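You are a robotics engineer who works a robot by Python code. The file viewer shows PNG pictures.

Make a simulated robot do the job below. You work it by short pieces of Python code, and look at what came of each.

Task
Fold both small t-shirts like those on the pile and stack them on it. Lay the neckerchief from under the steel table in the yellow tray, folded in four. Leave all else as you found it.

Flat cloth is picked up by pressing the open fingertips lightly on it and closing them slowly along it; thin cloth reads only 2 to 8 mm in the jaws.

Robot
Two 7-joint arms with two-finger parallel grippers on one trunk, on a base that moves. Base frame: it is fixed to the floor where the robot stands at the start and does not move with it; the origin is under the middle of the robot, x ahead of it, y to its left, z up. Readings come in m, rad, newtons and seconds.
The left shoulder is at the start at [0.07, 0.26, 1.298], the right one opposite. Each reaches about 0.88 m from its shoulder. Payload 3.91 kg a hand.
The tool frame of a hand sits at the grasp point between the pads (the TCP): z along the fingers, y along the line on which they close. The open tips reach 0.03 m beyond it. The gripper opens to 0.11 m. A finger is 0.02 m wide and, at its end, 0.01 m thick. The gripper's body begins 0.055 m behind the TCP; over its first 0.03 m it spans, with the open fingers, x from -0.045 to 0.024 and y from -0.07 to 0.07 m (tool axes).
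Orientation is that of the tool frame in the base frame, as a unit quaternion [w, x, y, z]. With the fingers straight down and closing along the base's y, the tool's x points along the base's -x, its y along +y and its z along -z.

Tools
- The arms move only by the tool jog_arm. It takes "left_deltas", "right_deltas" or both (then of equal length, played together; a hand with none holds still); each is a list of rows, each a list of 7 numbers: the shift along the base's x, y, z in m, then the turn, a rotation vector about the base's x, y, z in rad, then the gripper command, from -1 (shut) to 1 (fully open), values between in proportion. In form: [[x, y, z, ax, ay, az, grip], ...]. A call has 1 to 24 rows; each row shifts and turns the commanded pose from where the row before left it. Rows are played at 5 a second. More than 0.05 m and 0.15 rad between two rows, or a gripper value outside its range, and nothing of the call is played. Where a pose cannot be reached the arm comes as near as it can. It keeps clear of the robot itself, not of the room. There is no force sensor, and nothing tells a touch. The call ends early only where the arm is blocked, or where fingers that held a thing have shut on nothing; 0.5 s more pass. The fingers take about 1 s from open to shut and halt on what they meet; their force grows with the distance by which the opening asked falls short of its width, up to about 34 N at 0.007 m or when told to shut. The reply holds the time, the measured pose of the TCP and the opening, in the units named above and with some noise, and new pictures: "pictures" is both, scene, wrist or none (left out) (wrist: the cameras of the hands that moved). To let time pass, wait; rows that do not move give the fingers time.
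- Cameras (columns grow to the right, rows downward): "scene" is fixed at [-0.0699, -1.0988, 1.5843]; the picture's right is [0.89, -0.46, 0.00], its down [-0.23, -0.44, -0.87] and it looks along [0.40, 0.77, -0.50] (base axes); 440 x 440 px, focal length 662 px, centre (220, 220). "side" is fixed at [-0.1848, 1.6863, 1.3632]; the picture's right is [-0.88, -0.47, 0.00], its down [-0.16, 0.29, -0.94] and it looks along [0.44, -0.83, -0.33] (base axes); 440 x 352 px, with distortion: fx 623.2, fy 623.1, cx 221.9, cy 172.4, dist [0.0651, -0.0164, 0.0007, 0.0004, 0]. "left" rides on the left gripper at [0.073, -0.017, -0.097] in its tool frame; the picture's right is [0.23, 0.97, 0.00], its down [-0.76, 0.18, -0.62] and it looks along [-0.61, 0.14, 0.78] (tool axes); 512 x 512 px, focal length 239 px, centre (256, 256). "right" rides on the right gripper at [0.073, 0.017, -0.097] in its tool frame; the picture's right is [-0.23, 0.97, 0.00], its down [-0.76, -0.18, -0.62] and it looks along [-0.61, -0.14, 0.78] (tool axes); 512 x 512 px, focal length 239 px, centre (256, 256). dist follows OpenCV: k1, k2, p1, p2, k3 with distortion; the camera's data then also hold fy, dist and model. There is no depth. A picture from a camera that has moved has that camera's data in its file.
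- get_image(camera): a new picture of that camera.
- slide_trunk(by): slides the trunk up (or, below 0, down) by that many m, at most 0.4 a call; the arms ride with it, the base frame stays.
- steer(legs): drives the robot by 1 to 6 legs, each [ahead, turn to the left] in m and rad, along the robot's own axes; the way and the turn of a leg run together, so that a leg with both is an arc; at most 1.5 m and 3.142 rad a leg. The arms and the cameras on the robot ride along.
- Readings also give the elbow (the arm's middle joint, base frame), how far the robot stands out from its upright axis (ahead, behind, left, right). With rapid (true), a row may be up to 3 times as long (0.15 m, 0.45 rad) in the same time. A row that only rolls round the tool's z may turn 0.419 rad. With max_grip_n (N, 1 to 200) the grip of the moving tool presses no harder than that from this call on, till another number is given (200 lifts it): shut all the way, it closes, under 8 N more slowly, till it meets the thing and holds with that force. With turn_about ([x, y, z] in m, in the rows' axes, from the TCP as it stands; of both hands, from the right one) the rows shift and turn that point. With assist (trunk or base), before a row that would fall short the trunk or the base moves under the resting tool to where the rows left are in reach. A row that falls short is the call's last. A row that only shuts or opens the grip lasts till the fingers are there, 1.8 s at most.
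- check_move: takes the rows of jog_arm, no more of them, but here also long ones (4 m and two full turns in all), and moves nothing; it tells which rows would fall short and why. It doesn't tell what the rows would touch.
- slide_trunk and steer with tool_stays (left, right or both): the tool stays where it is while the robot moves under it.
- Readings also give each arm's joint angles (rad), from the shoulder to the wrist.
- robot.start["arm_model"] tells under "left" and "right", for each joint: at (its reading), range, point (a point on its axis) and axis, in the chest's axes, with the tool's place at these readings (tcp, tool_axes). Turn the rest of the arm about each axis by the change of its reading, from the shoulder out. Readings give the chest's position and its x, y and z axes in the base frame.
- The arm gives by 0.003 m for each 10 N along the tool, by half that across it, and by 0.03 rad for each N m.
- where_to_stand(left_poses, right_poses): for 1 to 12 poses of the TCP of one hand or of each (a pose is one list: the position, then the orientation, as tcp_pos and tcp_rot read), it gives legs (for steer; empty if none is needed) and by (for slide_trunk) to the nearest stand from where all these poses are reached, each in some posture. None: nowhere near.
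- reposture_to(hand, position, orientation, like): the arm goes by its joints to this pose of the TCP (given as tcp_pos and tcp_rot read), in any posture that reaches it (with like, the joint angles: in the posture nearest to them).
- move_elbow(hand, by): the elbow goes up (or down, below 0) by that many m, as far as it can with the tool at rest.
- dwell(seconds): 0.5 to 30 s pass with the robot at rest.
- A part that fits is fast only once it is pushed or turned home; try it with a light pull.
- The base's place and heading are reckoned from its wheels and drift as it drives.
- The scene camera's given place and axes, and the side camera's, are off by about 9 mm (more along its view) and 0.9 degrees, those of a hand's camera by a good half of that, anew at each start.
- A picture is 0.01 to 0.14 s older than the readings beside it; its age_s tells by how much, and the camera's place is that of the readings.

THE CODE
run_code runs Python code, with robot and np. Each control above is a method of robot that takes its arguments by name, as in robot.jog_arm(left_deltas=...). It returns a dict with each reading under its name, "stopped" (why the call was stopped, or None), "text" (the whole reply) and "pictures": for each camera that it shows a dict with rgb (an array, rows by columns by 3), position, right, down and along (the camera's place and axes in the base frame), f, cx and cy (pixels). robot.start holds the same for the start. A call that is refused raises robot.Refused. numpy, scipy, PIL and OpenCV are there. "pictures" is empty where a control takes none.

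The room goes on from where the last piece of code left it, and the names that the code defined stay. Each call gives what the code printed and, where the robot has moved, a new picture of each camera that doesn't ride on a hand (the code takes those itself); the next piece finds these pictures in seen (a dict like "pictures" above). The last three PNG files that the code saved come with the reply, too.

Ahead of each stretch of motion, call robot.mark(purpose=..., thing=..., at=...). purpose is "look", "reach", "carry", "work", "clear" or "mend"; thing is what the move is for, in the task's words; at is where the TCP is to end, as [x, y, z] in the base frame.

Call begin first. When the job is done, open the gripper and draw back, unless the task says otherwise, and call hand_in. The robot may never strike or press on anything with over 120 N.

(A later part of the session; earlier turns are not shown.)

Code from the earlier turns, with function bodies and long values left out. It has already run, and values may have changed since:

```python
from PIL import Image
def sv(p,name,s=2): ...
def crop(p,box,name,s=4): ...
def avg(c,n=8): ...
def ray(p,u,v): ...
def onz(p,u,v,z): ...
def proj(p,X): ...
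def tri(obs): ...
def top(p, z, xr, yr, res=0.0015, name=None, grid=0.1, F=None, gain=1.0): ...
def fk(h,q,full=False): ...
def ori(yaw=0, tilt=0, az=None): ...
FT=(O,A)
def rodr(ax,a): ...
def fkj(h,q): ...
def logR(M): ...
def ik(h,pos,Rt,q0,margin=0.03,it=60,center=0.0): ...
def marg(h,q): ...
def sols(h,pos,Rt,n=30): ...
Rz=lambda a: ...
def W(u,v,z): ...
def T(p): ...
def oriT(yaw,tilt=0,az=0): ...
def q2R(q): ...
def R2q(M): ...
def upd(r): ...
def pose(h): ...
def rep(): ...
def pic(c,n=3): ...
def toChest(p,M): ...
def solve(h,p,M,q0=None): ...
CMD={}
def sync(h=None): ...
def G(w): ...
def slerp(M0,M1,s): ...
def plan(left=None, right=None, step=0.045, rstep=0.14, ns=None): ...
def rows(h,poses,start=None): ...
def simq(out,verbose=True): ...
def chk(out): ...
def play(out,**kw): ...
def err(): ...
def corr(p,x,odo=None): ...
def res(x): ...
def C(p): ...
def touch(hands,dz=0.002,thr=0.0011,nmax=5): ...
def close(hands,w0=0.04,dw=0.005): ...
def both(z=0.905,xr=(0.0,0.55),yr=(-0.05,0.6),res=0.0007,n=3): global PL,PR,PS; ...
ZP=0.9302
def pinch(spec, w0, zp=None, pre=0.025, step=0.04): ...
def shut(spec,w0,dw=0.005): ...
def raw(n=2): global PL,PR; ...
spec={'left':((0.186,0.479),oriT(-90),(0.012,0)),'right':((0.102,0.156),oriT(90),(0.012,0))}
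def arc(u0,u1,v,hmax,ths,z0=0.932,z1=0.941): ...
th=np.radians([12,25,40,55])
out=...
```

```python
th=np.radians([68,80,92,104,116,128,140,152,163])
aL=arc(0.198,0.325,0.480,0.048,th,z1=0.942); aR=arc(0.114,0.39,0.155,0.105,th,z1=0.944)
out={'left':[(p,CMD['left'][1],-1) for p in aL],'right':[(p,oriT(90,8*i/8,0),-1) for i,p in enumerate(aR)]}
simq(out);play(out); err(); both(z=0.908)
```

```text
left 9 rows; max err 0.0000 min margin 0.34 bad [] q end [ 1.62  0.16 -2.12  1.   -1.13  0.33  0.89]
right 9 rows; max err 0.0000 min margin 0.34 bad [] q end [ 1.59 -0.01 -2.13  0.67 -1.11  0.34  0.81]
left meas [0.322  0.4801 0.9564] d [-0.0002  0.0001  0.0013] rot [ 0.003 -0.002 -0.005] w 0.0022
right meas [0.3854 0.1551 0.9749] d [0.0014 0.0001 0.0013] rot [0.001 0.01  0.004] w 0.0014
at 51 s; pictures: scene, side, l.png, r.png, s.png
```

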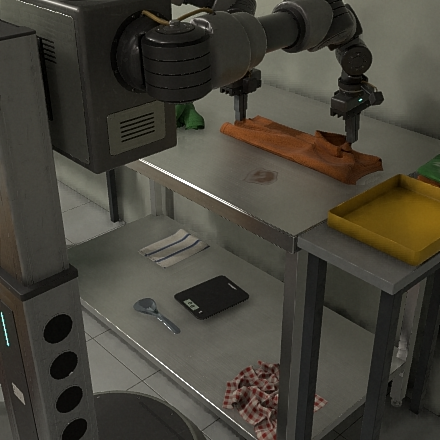

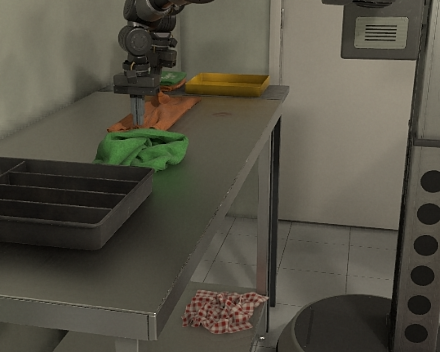

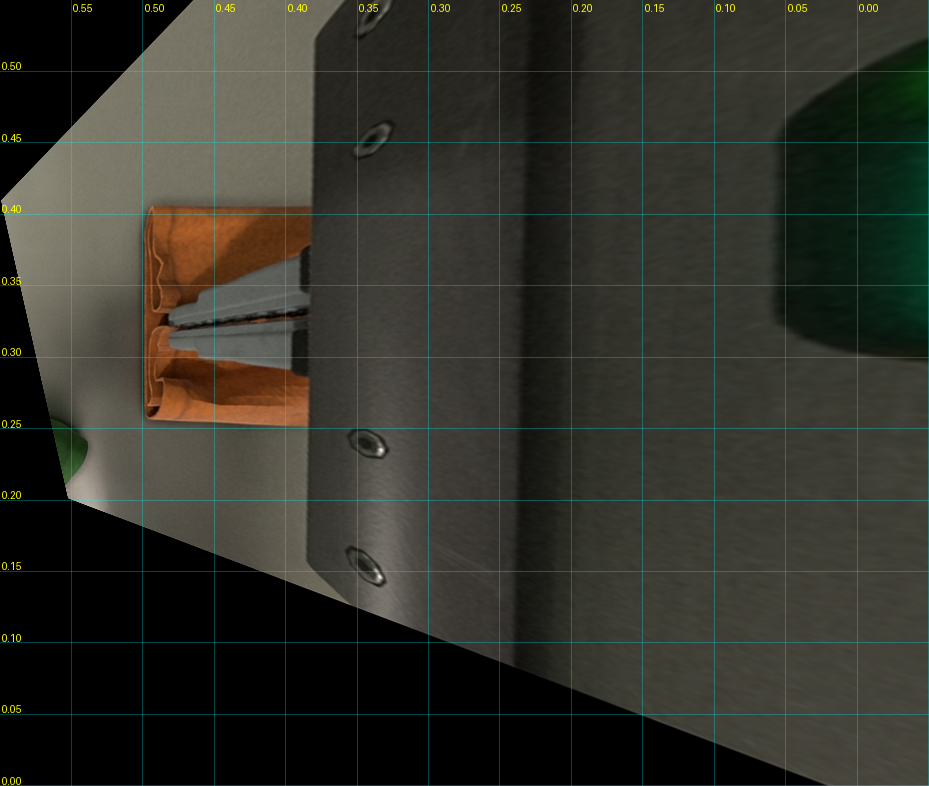

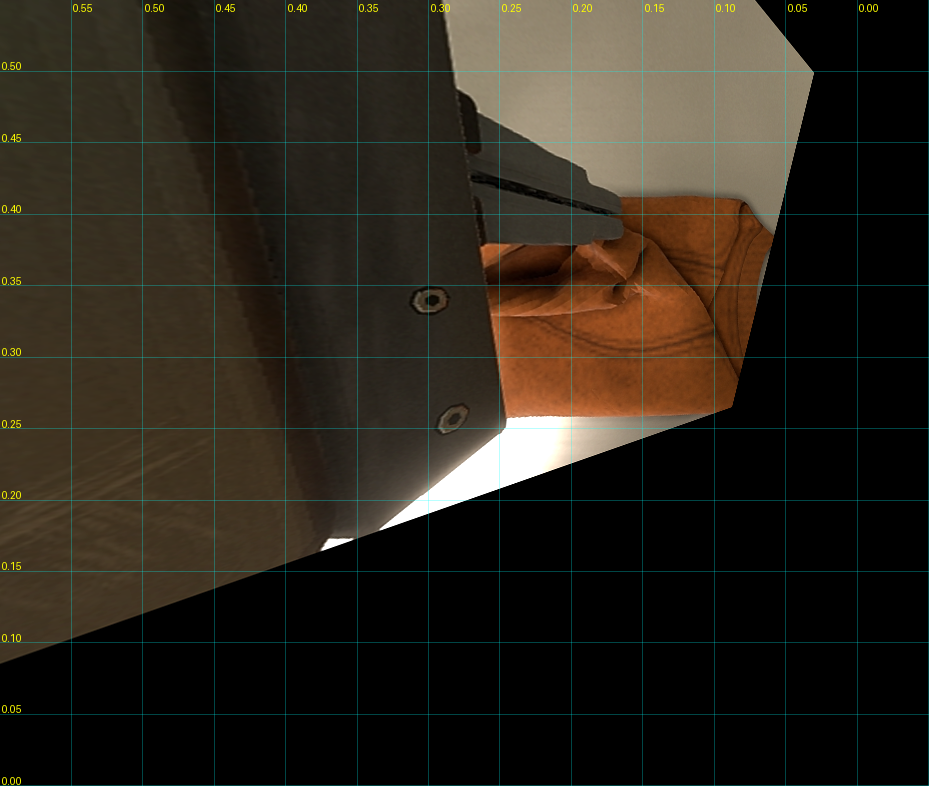

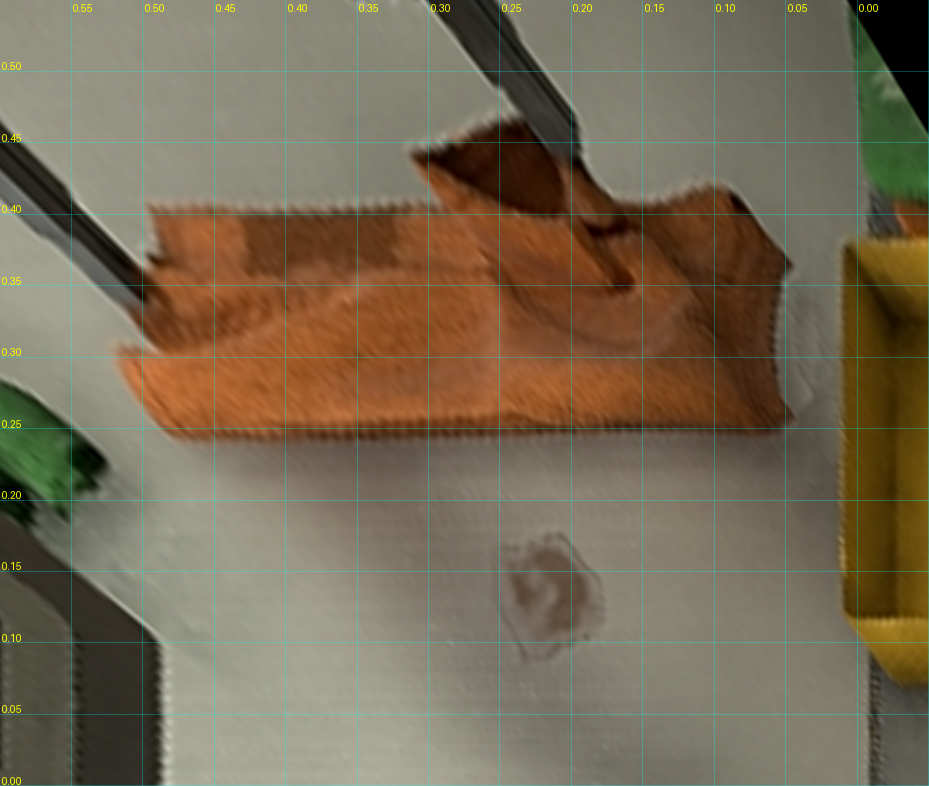

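```python
crop(PL,(120,100,400,330),'l.png',4); crop(PR,(150,60,450,330),'r.png',4); crop(PS,(200,90,400,200),'s.png',6)
```

```text
at 51 s; pictures: l.png, r.png, s.png
```

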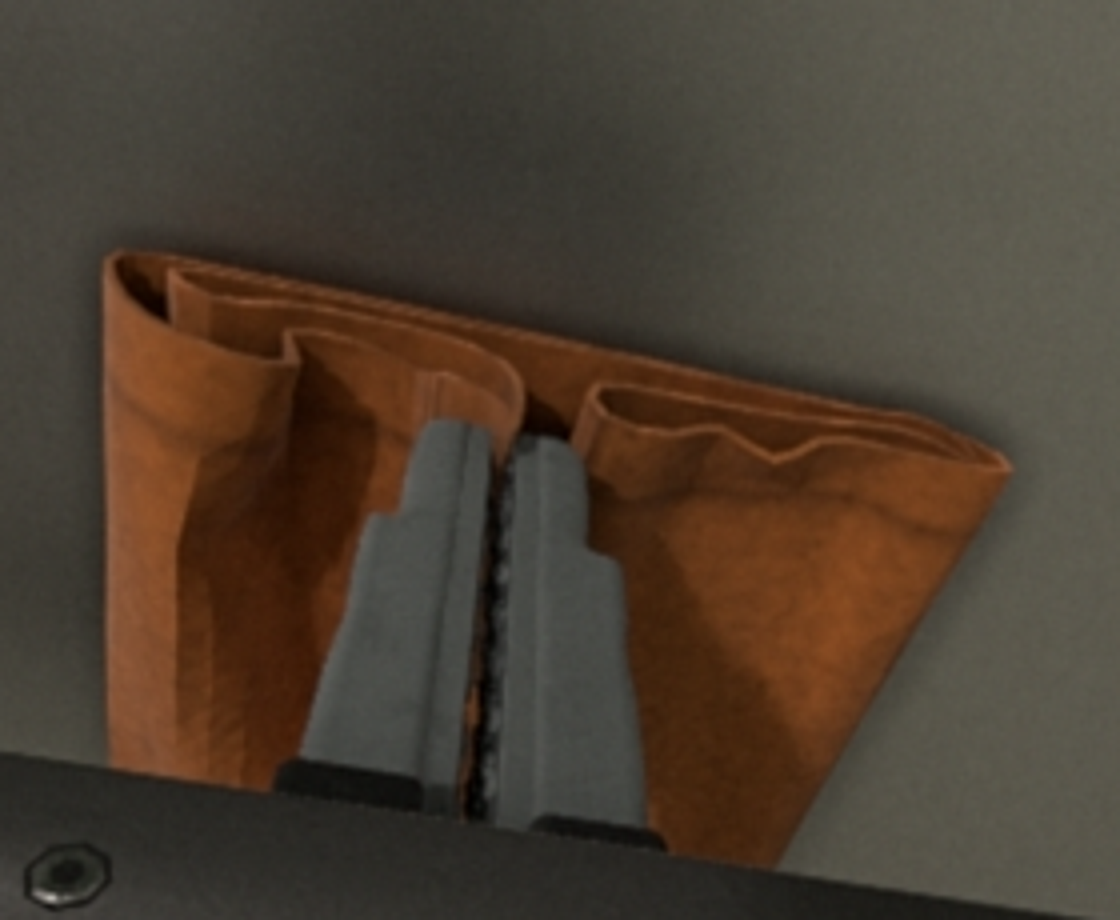

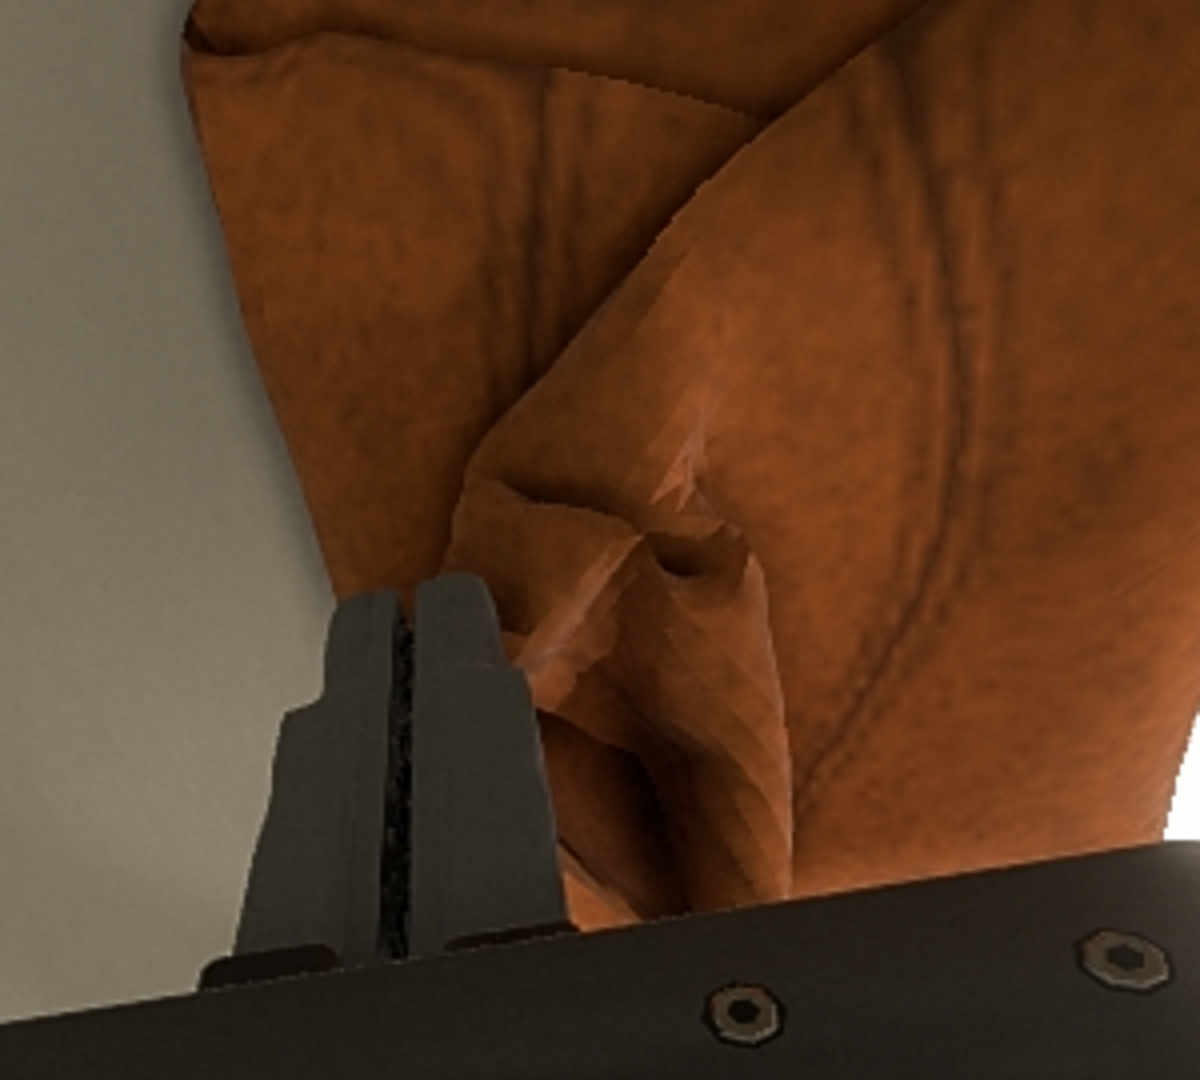

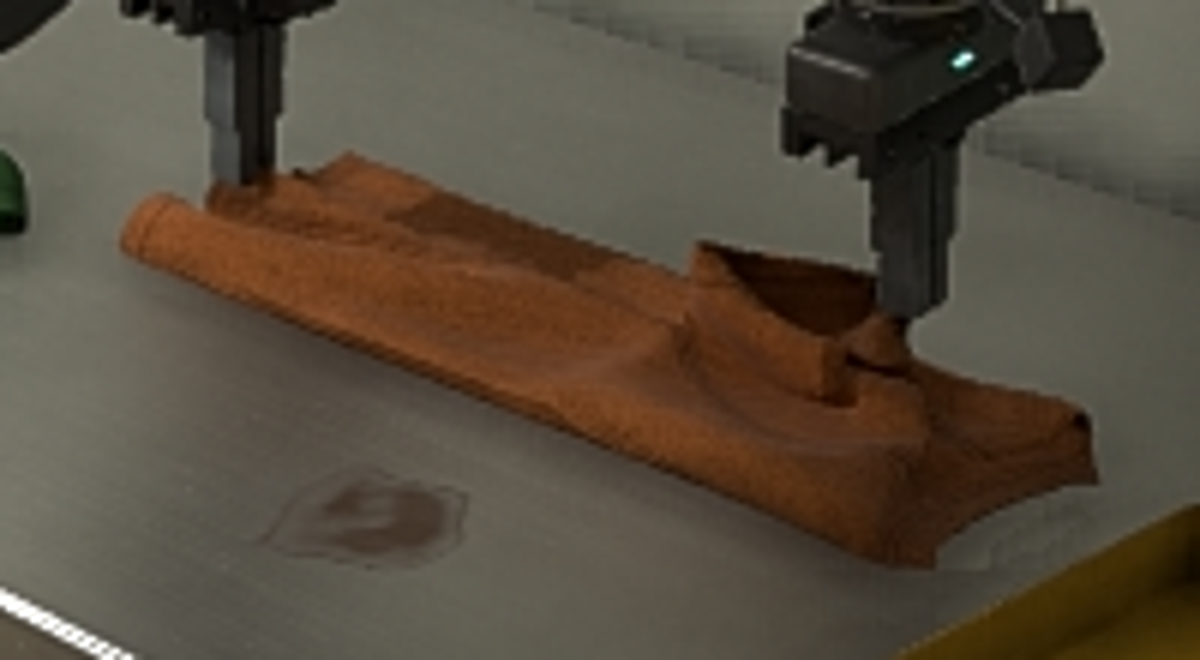

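```python
pl=plan(left=[(W(0.312,0.480,0.943),None,None),(W(0.322,0.480,0.944),None,G(0.026)),(None,None,None),(W(0.324,0.481,0.99),None,None)],
        right=[(W(0.388,0.148,0.948),None,None),(W(0.398,0.148,0.949),oriT(90,10,0),G(0.026)),(None,None,None),(W(0.40,0.146,1.0),None,None)],ns=[3,3,1,3])
simq(pl)
play({h:ps[:3] for h,ps in pl.items()})
robot.mark(purpose='clear',thing='orange t-shirt',at=W(0.40,0.146,1.0).tolist())
play({h:ps[3:] for h,ps in pl.items()})
pl=plan(left=[(W(0.29,0.475,1.05),oriT(-90),G(0.08))],right=[(W(0.35,0.17,1.07),oriT(90,5,0),G(0.08))]); simq(pl); play(pl)
both(z=0.91)
```

```text
left 10 rows; max err 0.0000 min margin 0.32 bad [] q end [ 1.7   0.17 -2.14  1.05 -1.14  0.38  0.92]
right 10 rows; max err 0.0000 min margin 0.35 bad [] q end [ 1.63 -0.02 -2.14  0.63 -1.12  0.37  0.77]
left 2 rows; max err 0.0000 min margin 0.33 bad [] q end [ 1.87  0.23 -2.16  1.33 -1.13  0.4   1.09]
right 2 rows; max err 0.0000 min margin 0.31 bad [] q end [ 1.84  0.04 -2.17  0.99 -1.16  0.46  1.01]
at 56 s; pictures: scene, side, l.png, r.png, s.png
```

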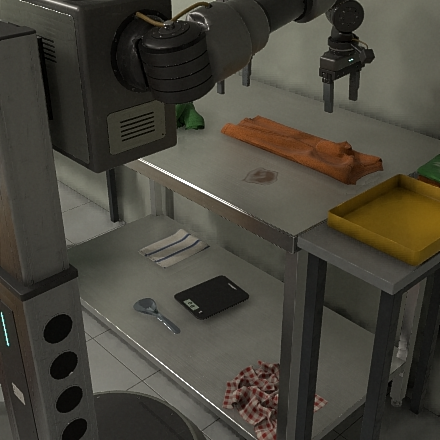

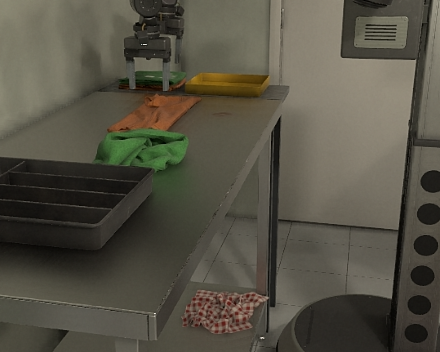

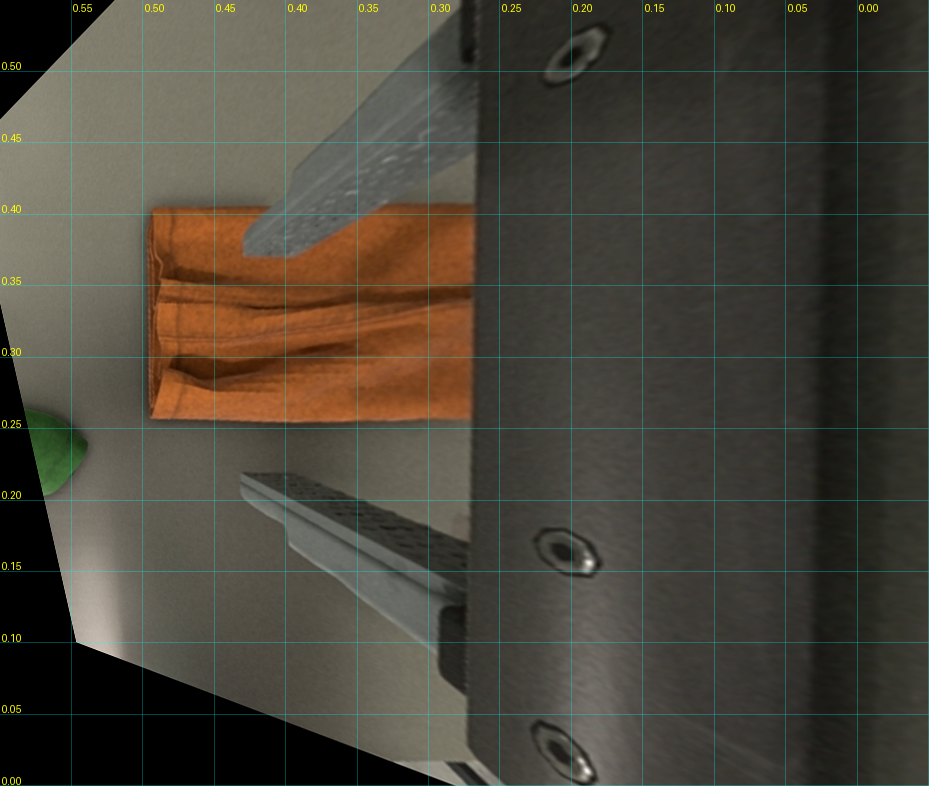

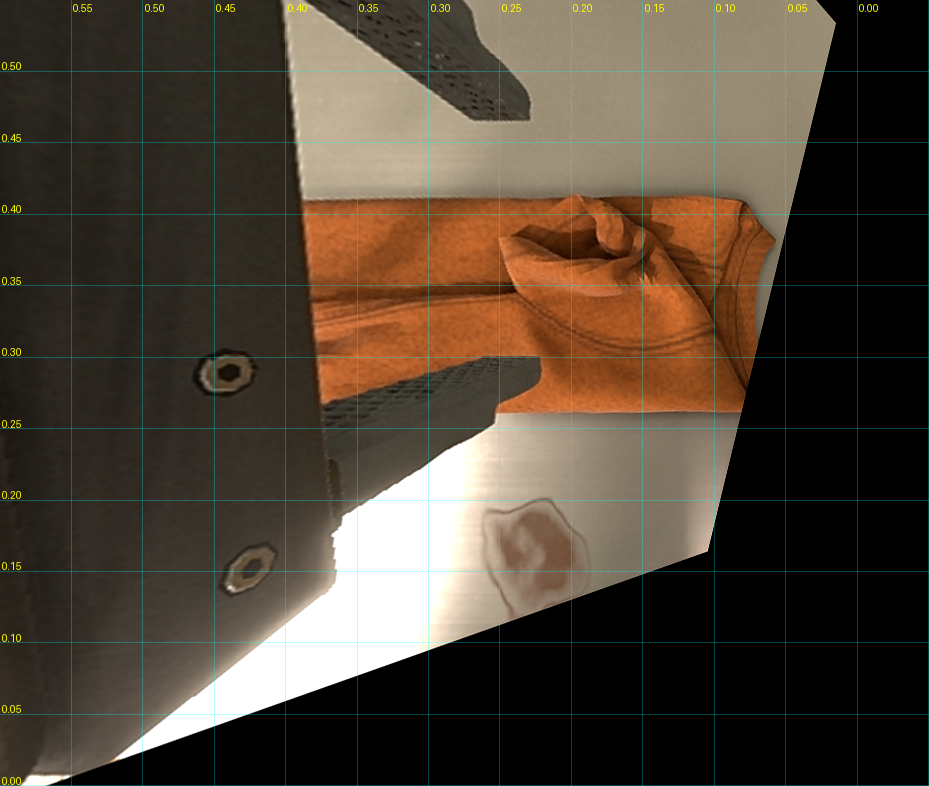

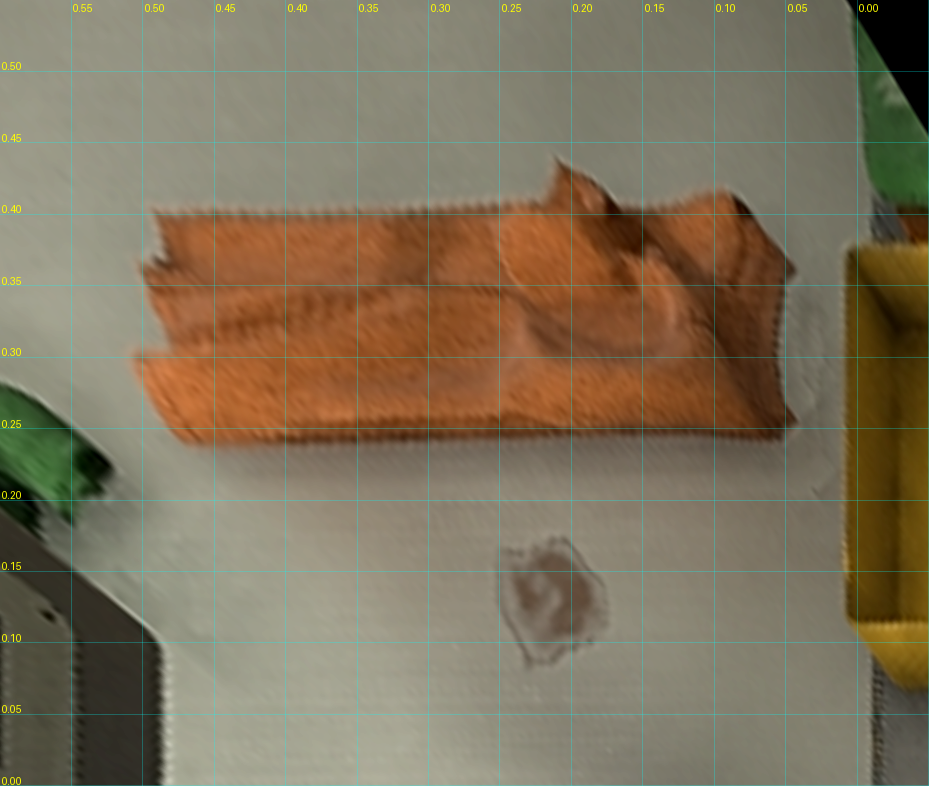

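```python
crop(PR,(200,90,400,300),'r.png',5); crop(PS,(290,120,400,200),'s.png',9); PD=C(pic('side',6)); crop(PD,(100,80,210,140),'d.png',9)
```

```text
at 56 s; pictures: r.png, s.png, d.png
```

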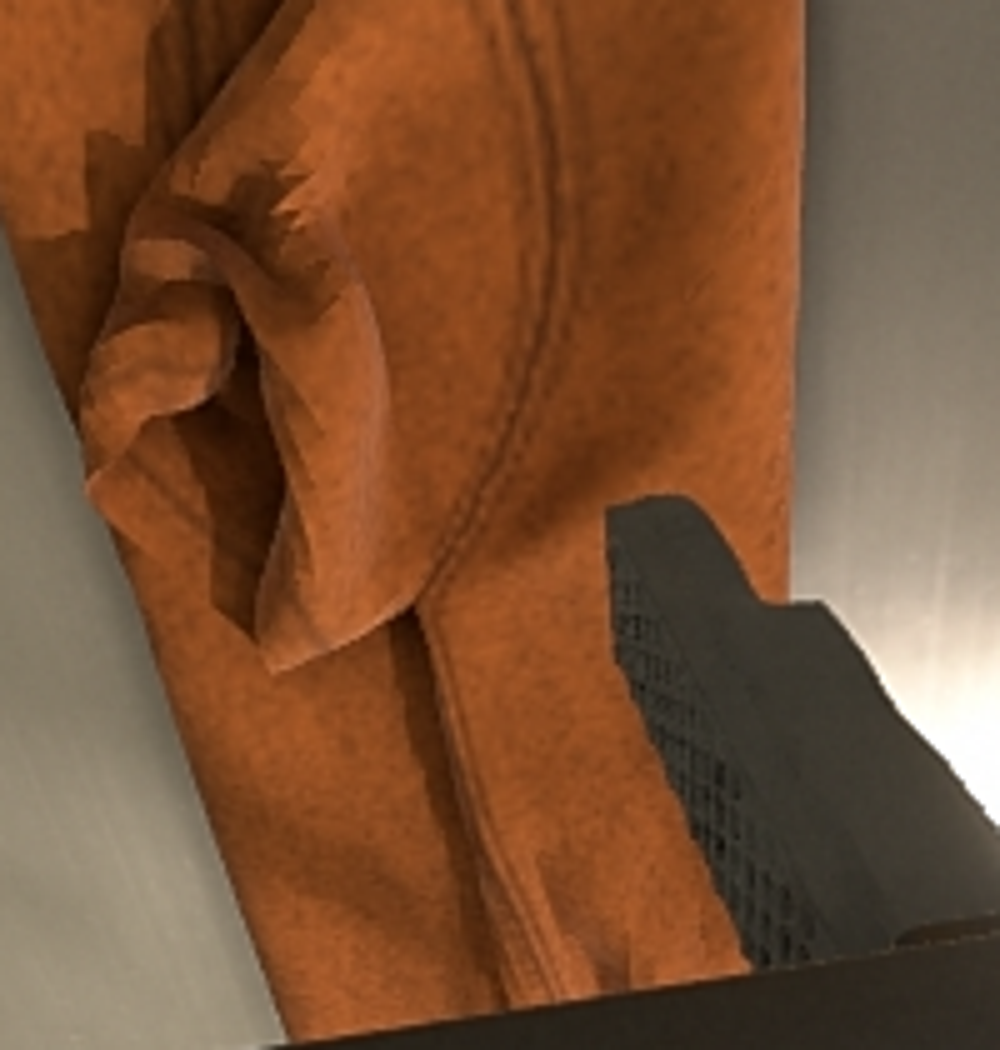

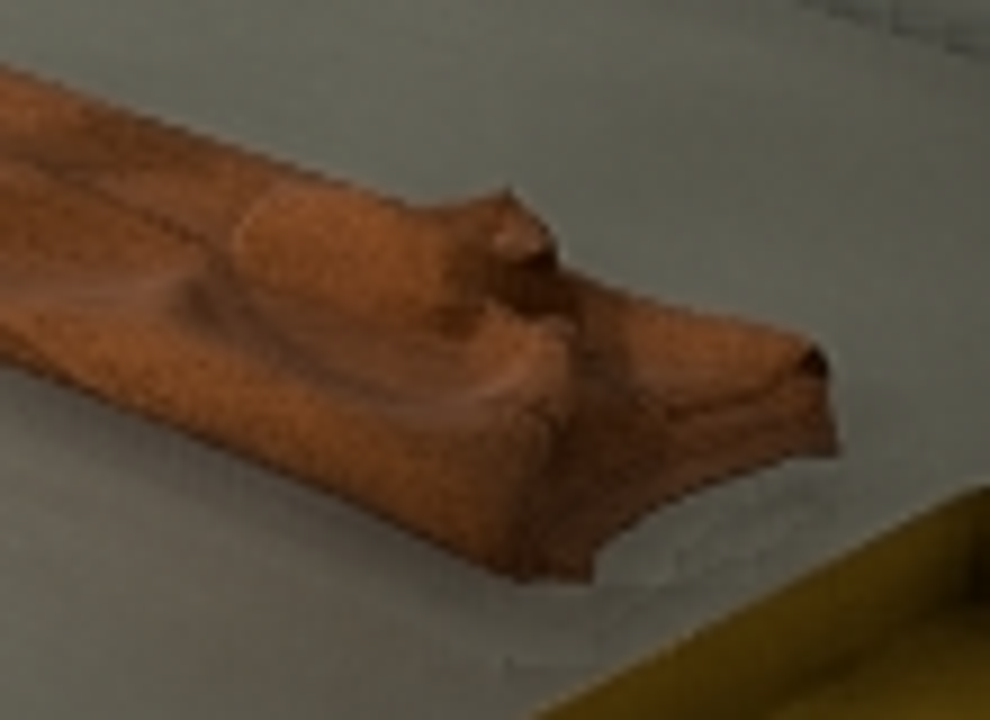

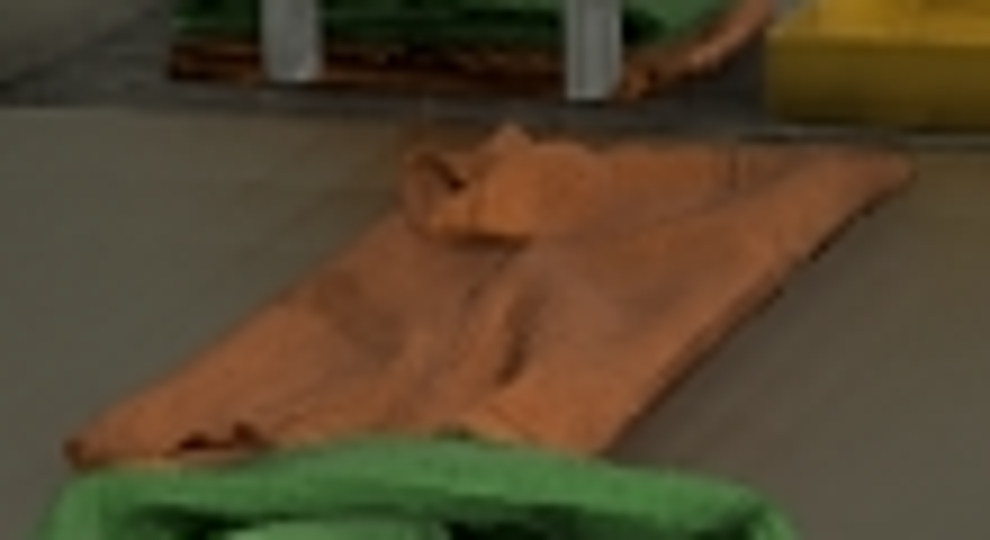

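```python
PR0=PR
robot.mark(purpose='mend',thing='sleeve of the orange t-shirt',at=W(0.385,0.17,0.99).tolist())
pl=plan(right=[(W(0.385,0.185,0.995),oriT(90,8,0),G(0.06))]); simq(pl); play(pl)
PR=C(pic('right',5)); crop(PR,(150,50,400,310),'r.png',4); top(PR,0.925,(0.3,0.46),(0.08,0.28),res=0.0002,F=FT,grid=0.02,name='a.png',gain=1.4);top(PR0,0.925,(0.3,0.46),(0.08,0.28),res=0.0002,F=FT,grid=0.02,name='b.png',gain=1.4)
```

```text
right 2 rows; max err 0.0000 min margin 0.31 bad [] q end [ 1.63 -0.09 -2.21  0.64 -1.1   0.44  0.87]
at 58 s; pictures: scene, side, r.png, a.png, b.png
```

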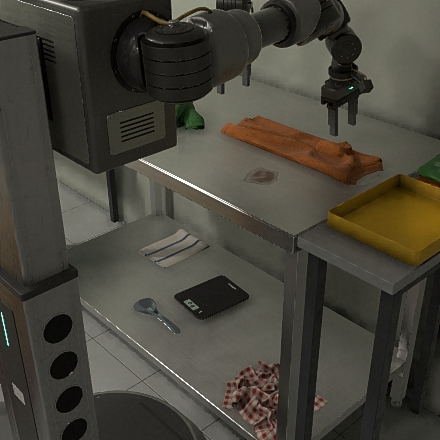

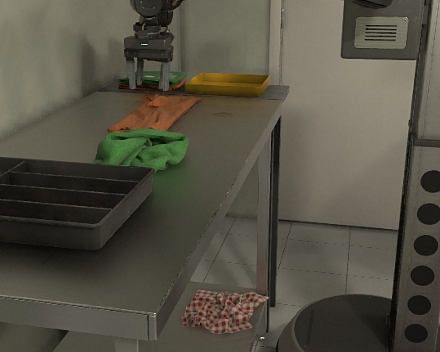

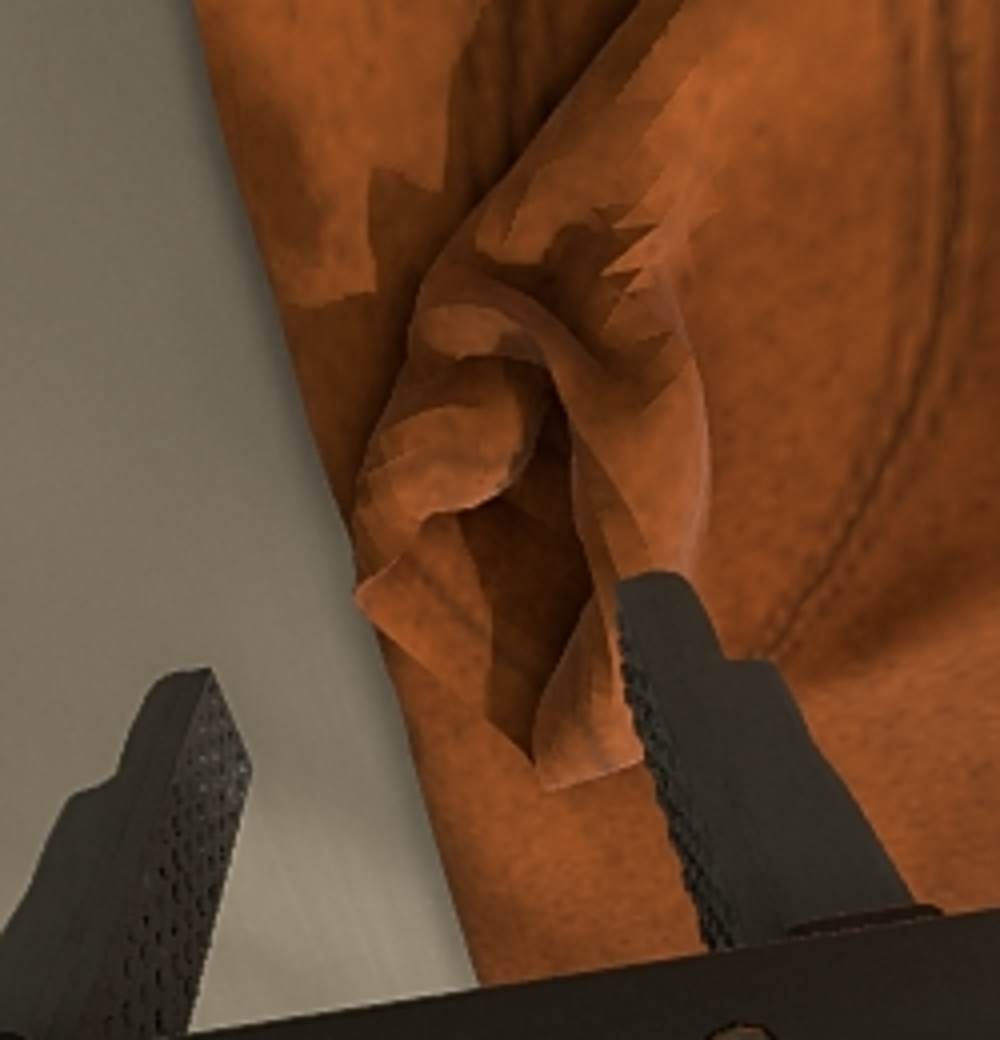

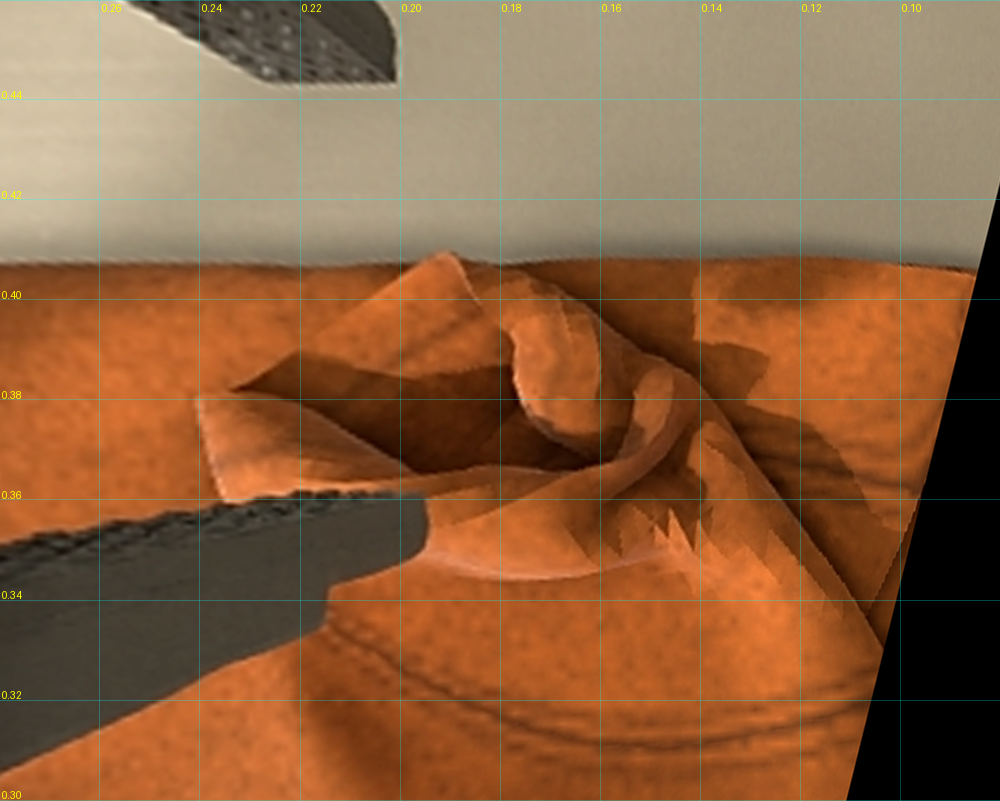

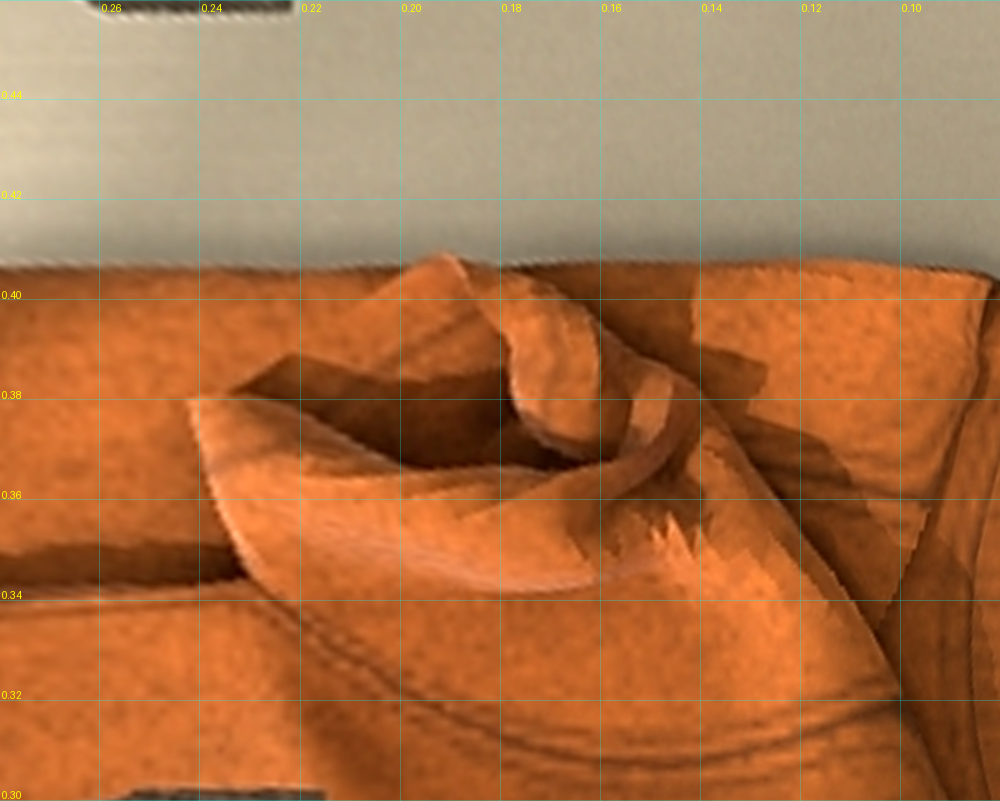

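```python
M=oriT(48,9,0); tipo=M[:,2]*0.03
p=W(0.387,0.171,0.913)-tipo
robot.mark(purpose='mend',thing='sleeve of the orange t-shirt',at=p.tolist())
pl=plan(right=[(p+[0,0,0.03],M,G(0.028)),(p,None,None)],step=[0.03,0.012]); simq(pl); play(pl); err()
PR=C(pic('right',3)); crop(PR,(130,70,380,310),'r.png',4)
```

```text
right 9 rows; max err 0.0000 min margin 0.32 bad [] q end [ 1.52 -0.06 -2.08  0.58 -1.11  0.28  1.5 ]
left meas [0.2902 0.475  1.0507] d [0.0002 0.     0.0007] rot [ 0.004 -0.005 -0.005] w 0.0804
right meas [0.3838 0.1712 0.944 ] d [0.0014 0.0002 0.0014] rot [0.003 0.004 0.   ] w 0.0277
at 61 s; pictures: scene, side, r.png
```

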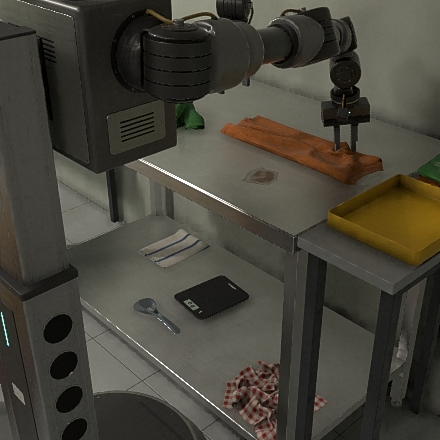

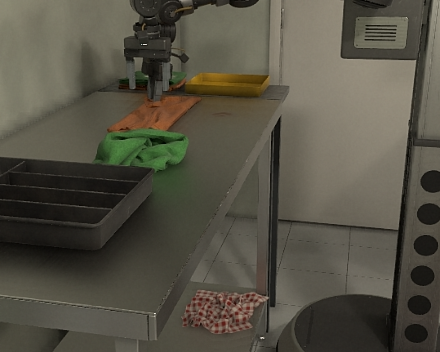

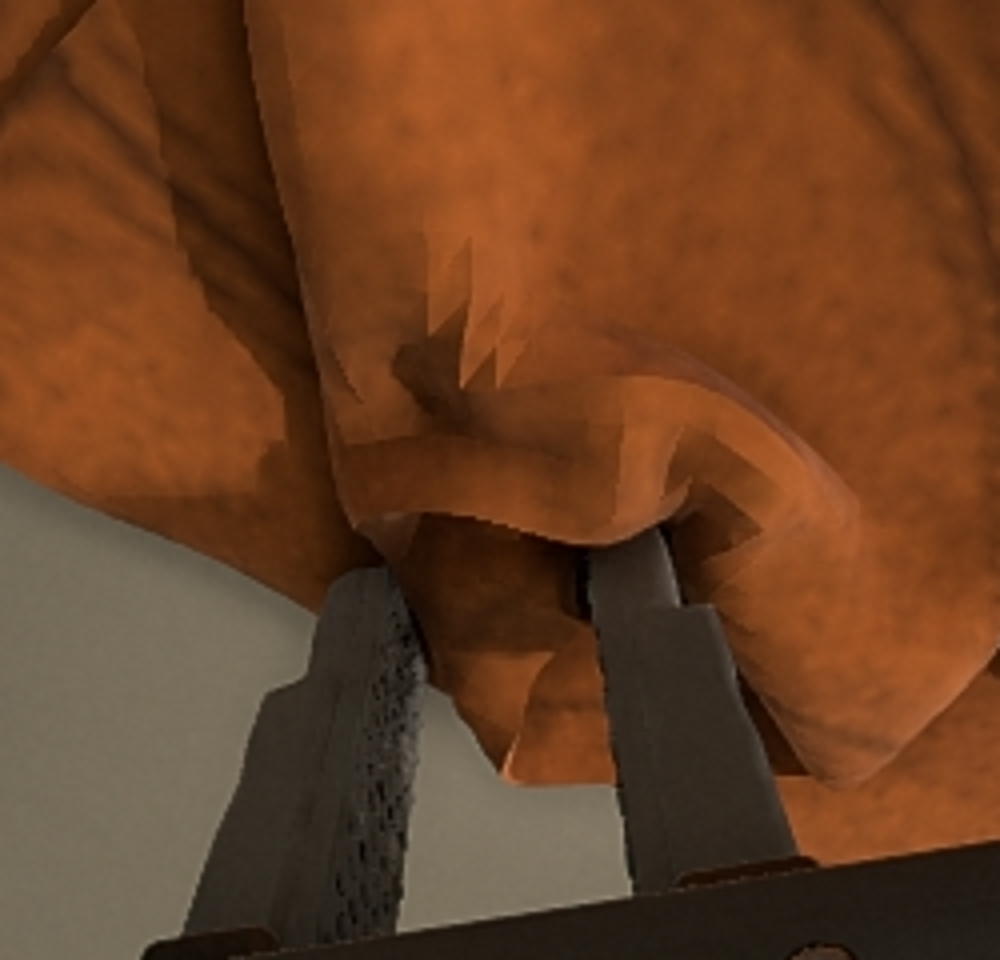

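```python
shut({'right':(None,None,(0.005,-0.005))},0.028)
pl=plan(right=[(W(0.385,0.16,0.99),oriT(55,9,0),None),(W(0.33,0.157,1.055),oriT(70,3,0),None),(W(0.25,0.157,1.085),oriT(85),None)],step=[0.015,0.025,0.025]); simq(pl); play(pl); err()
PR=C(pic('right',3)); crop(PR,(100,20,420,320),'r.png',3); PS=C(pic('scene',4)); crop(PS,(200,70,400,200),'s.png',6); PD=C(pic('side',6)); crop(PD,(100,40,230,140),'d.png',8)
```

```text
left meas [0.2902 0.475  1.0508] d [0.0002 0.     0.0008] rot [ 0.004 -0.005 -0.005] w 0.0804
right meas [0.3885 0.1668 0.9441] d [0.0011 0.0008 0.0015] rot [0.003 0.007 0.   ] w 0.0031
right 12 rows; max err 0.0000 min margin 0.31 bad [] q end [ 1.97  0.21 -2.13  1.55 -1.11  0.4   1.41]
left meas [0.2902 0.4752 1.0508] d [0.0002 0.0002 0.0008] rot [ 0.004 -0.005 -0.005] w 0.0804
right meas [0.2505 0.1572 1.0865] d [0.0005 0.0002 0.0015] rot [ 0.005  0.003 -0.003] w 0.0028
at 65 s; pictures: scene, side, r.png, s.png, d.png
```

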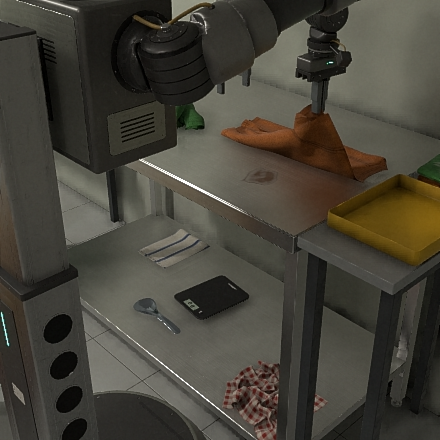

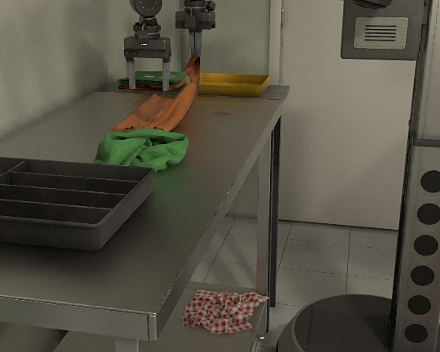

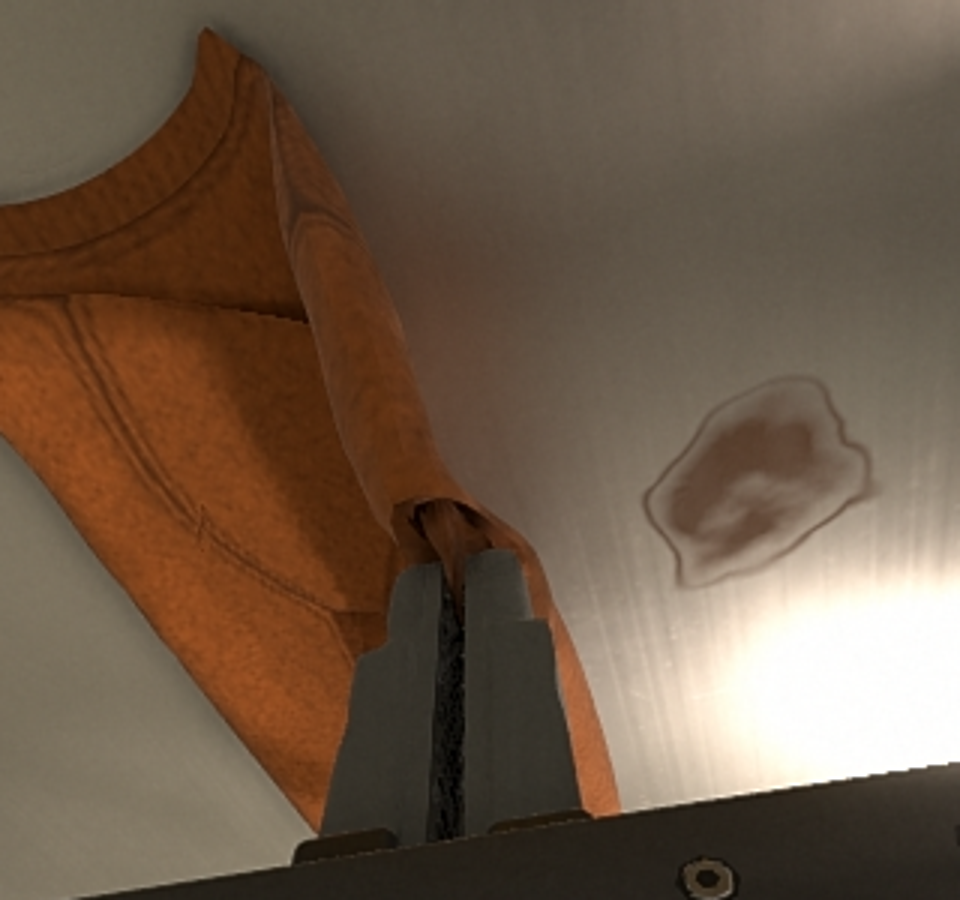

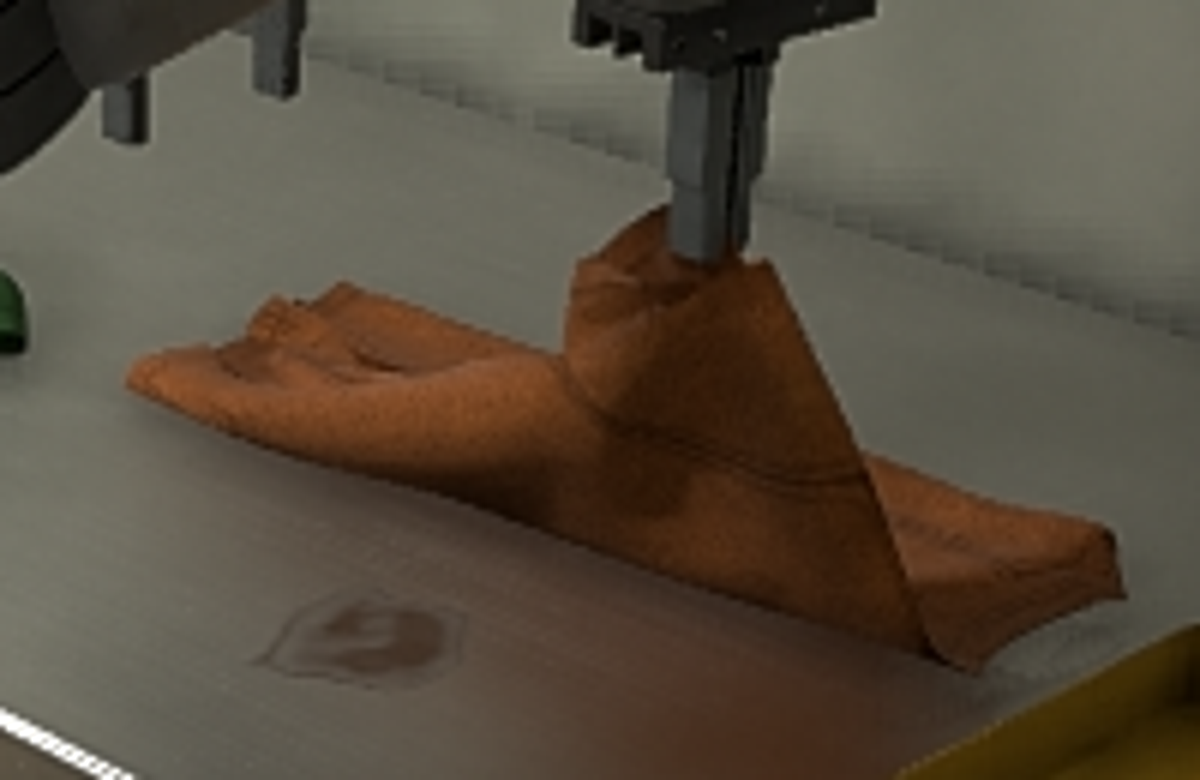

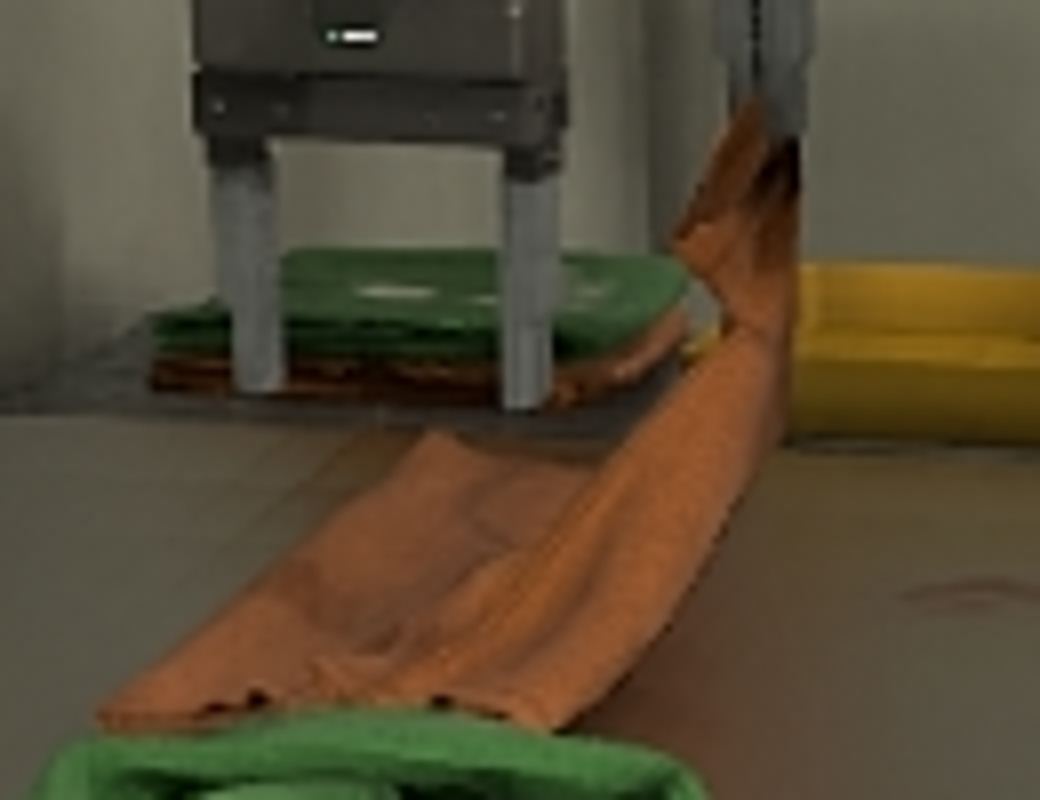

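```python
both(z=0.906)
```

```text
at 65 s; pictures: l.png, r.png, s.png
```

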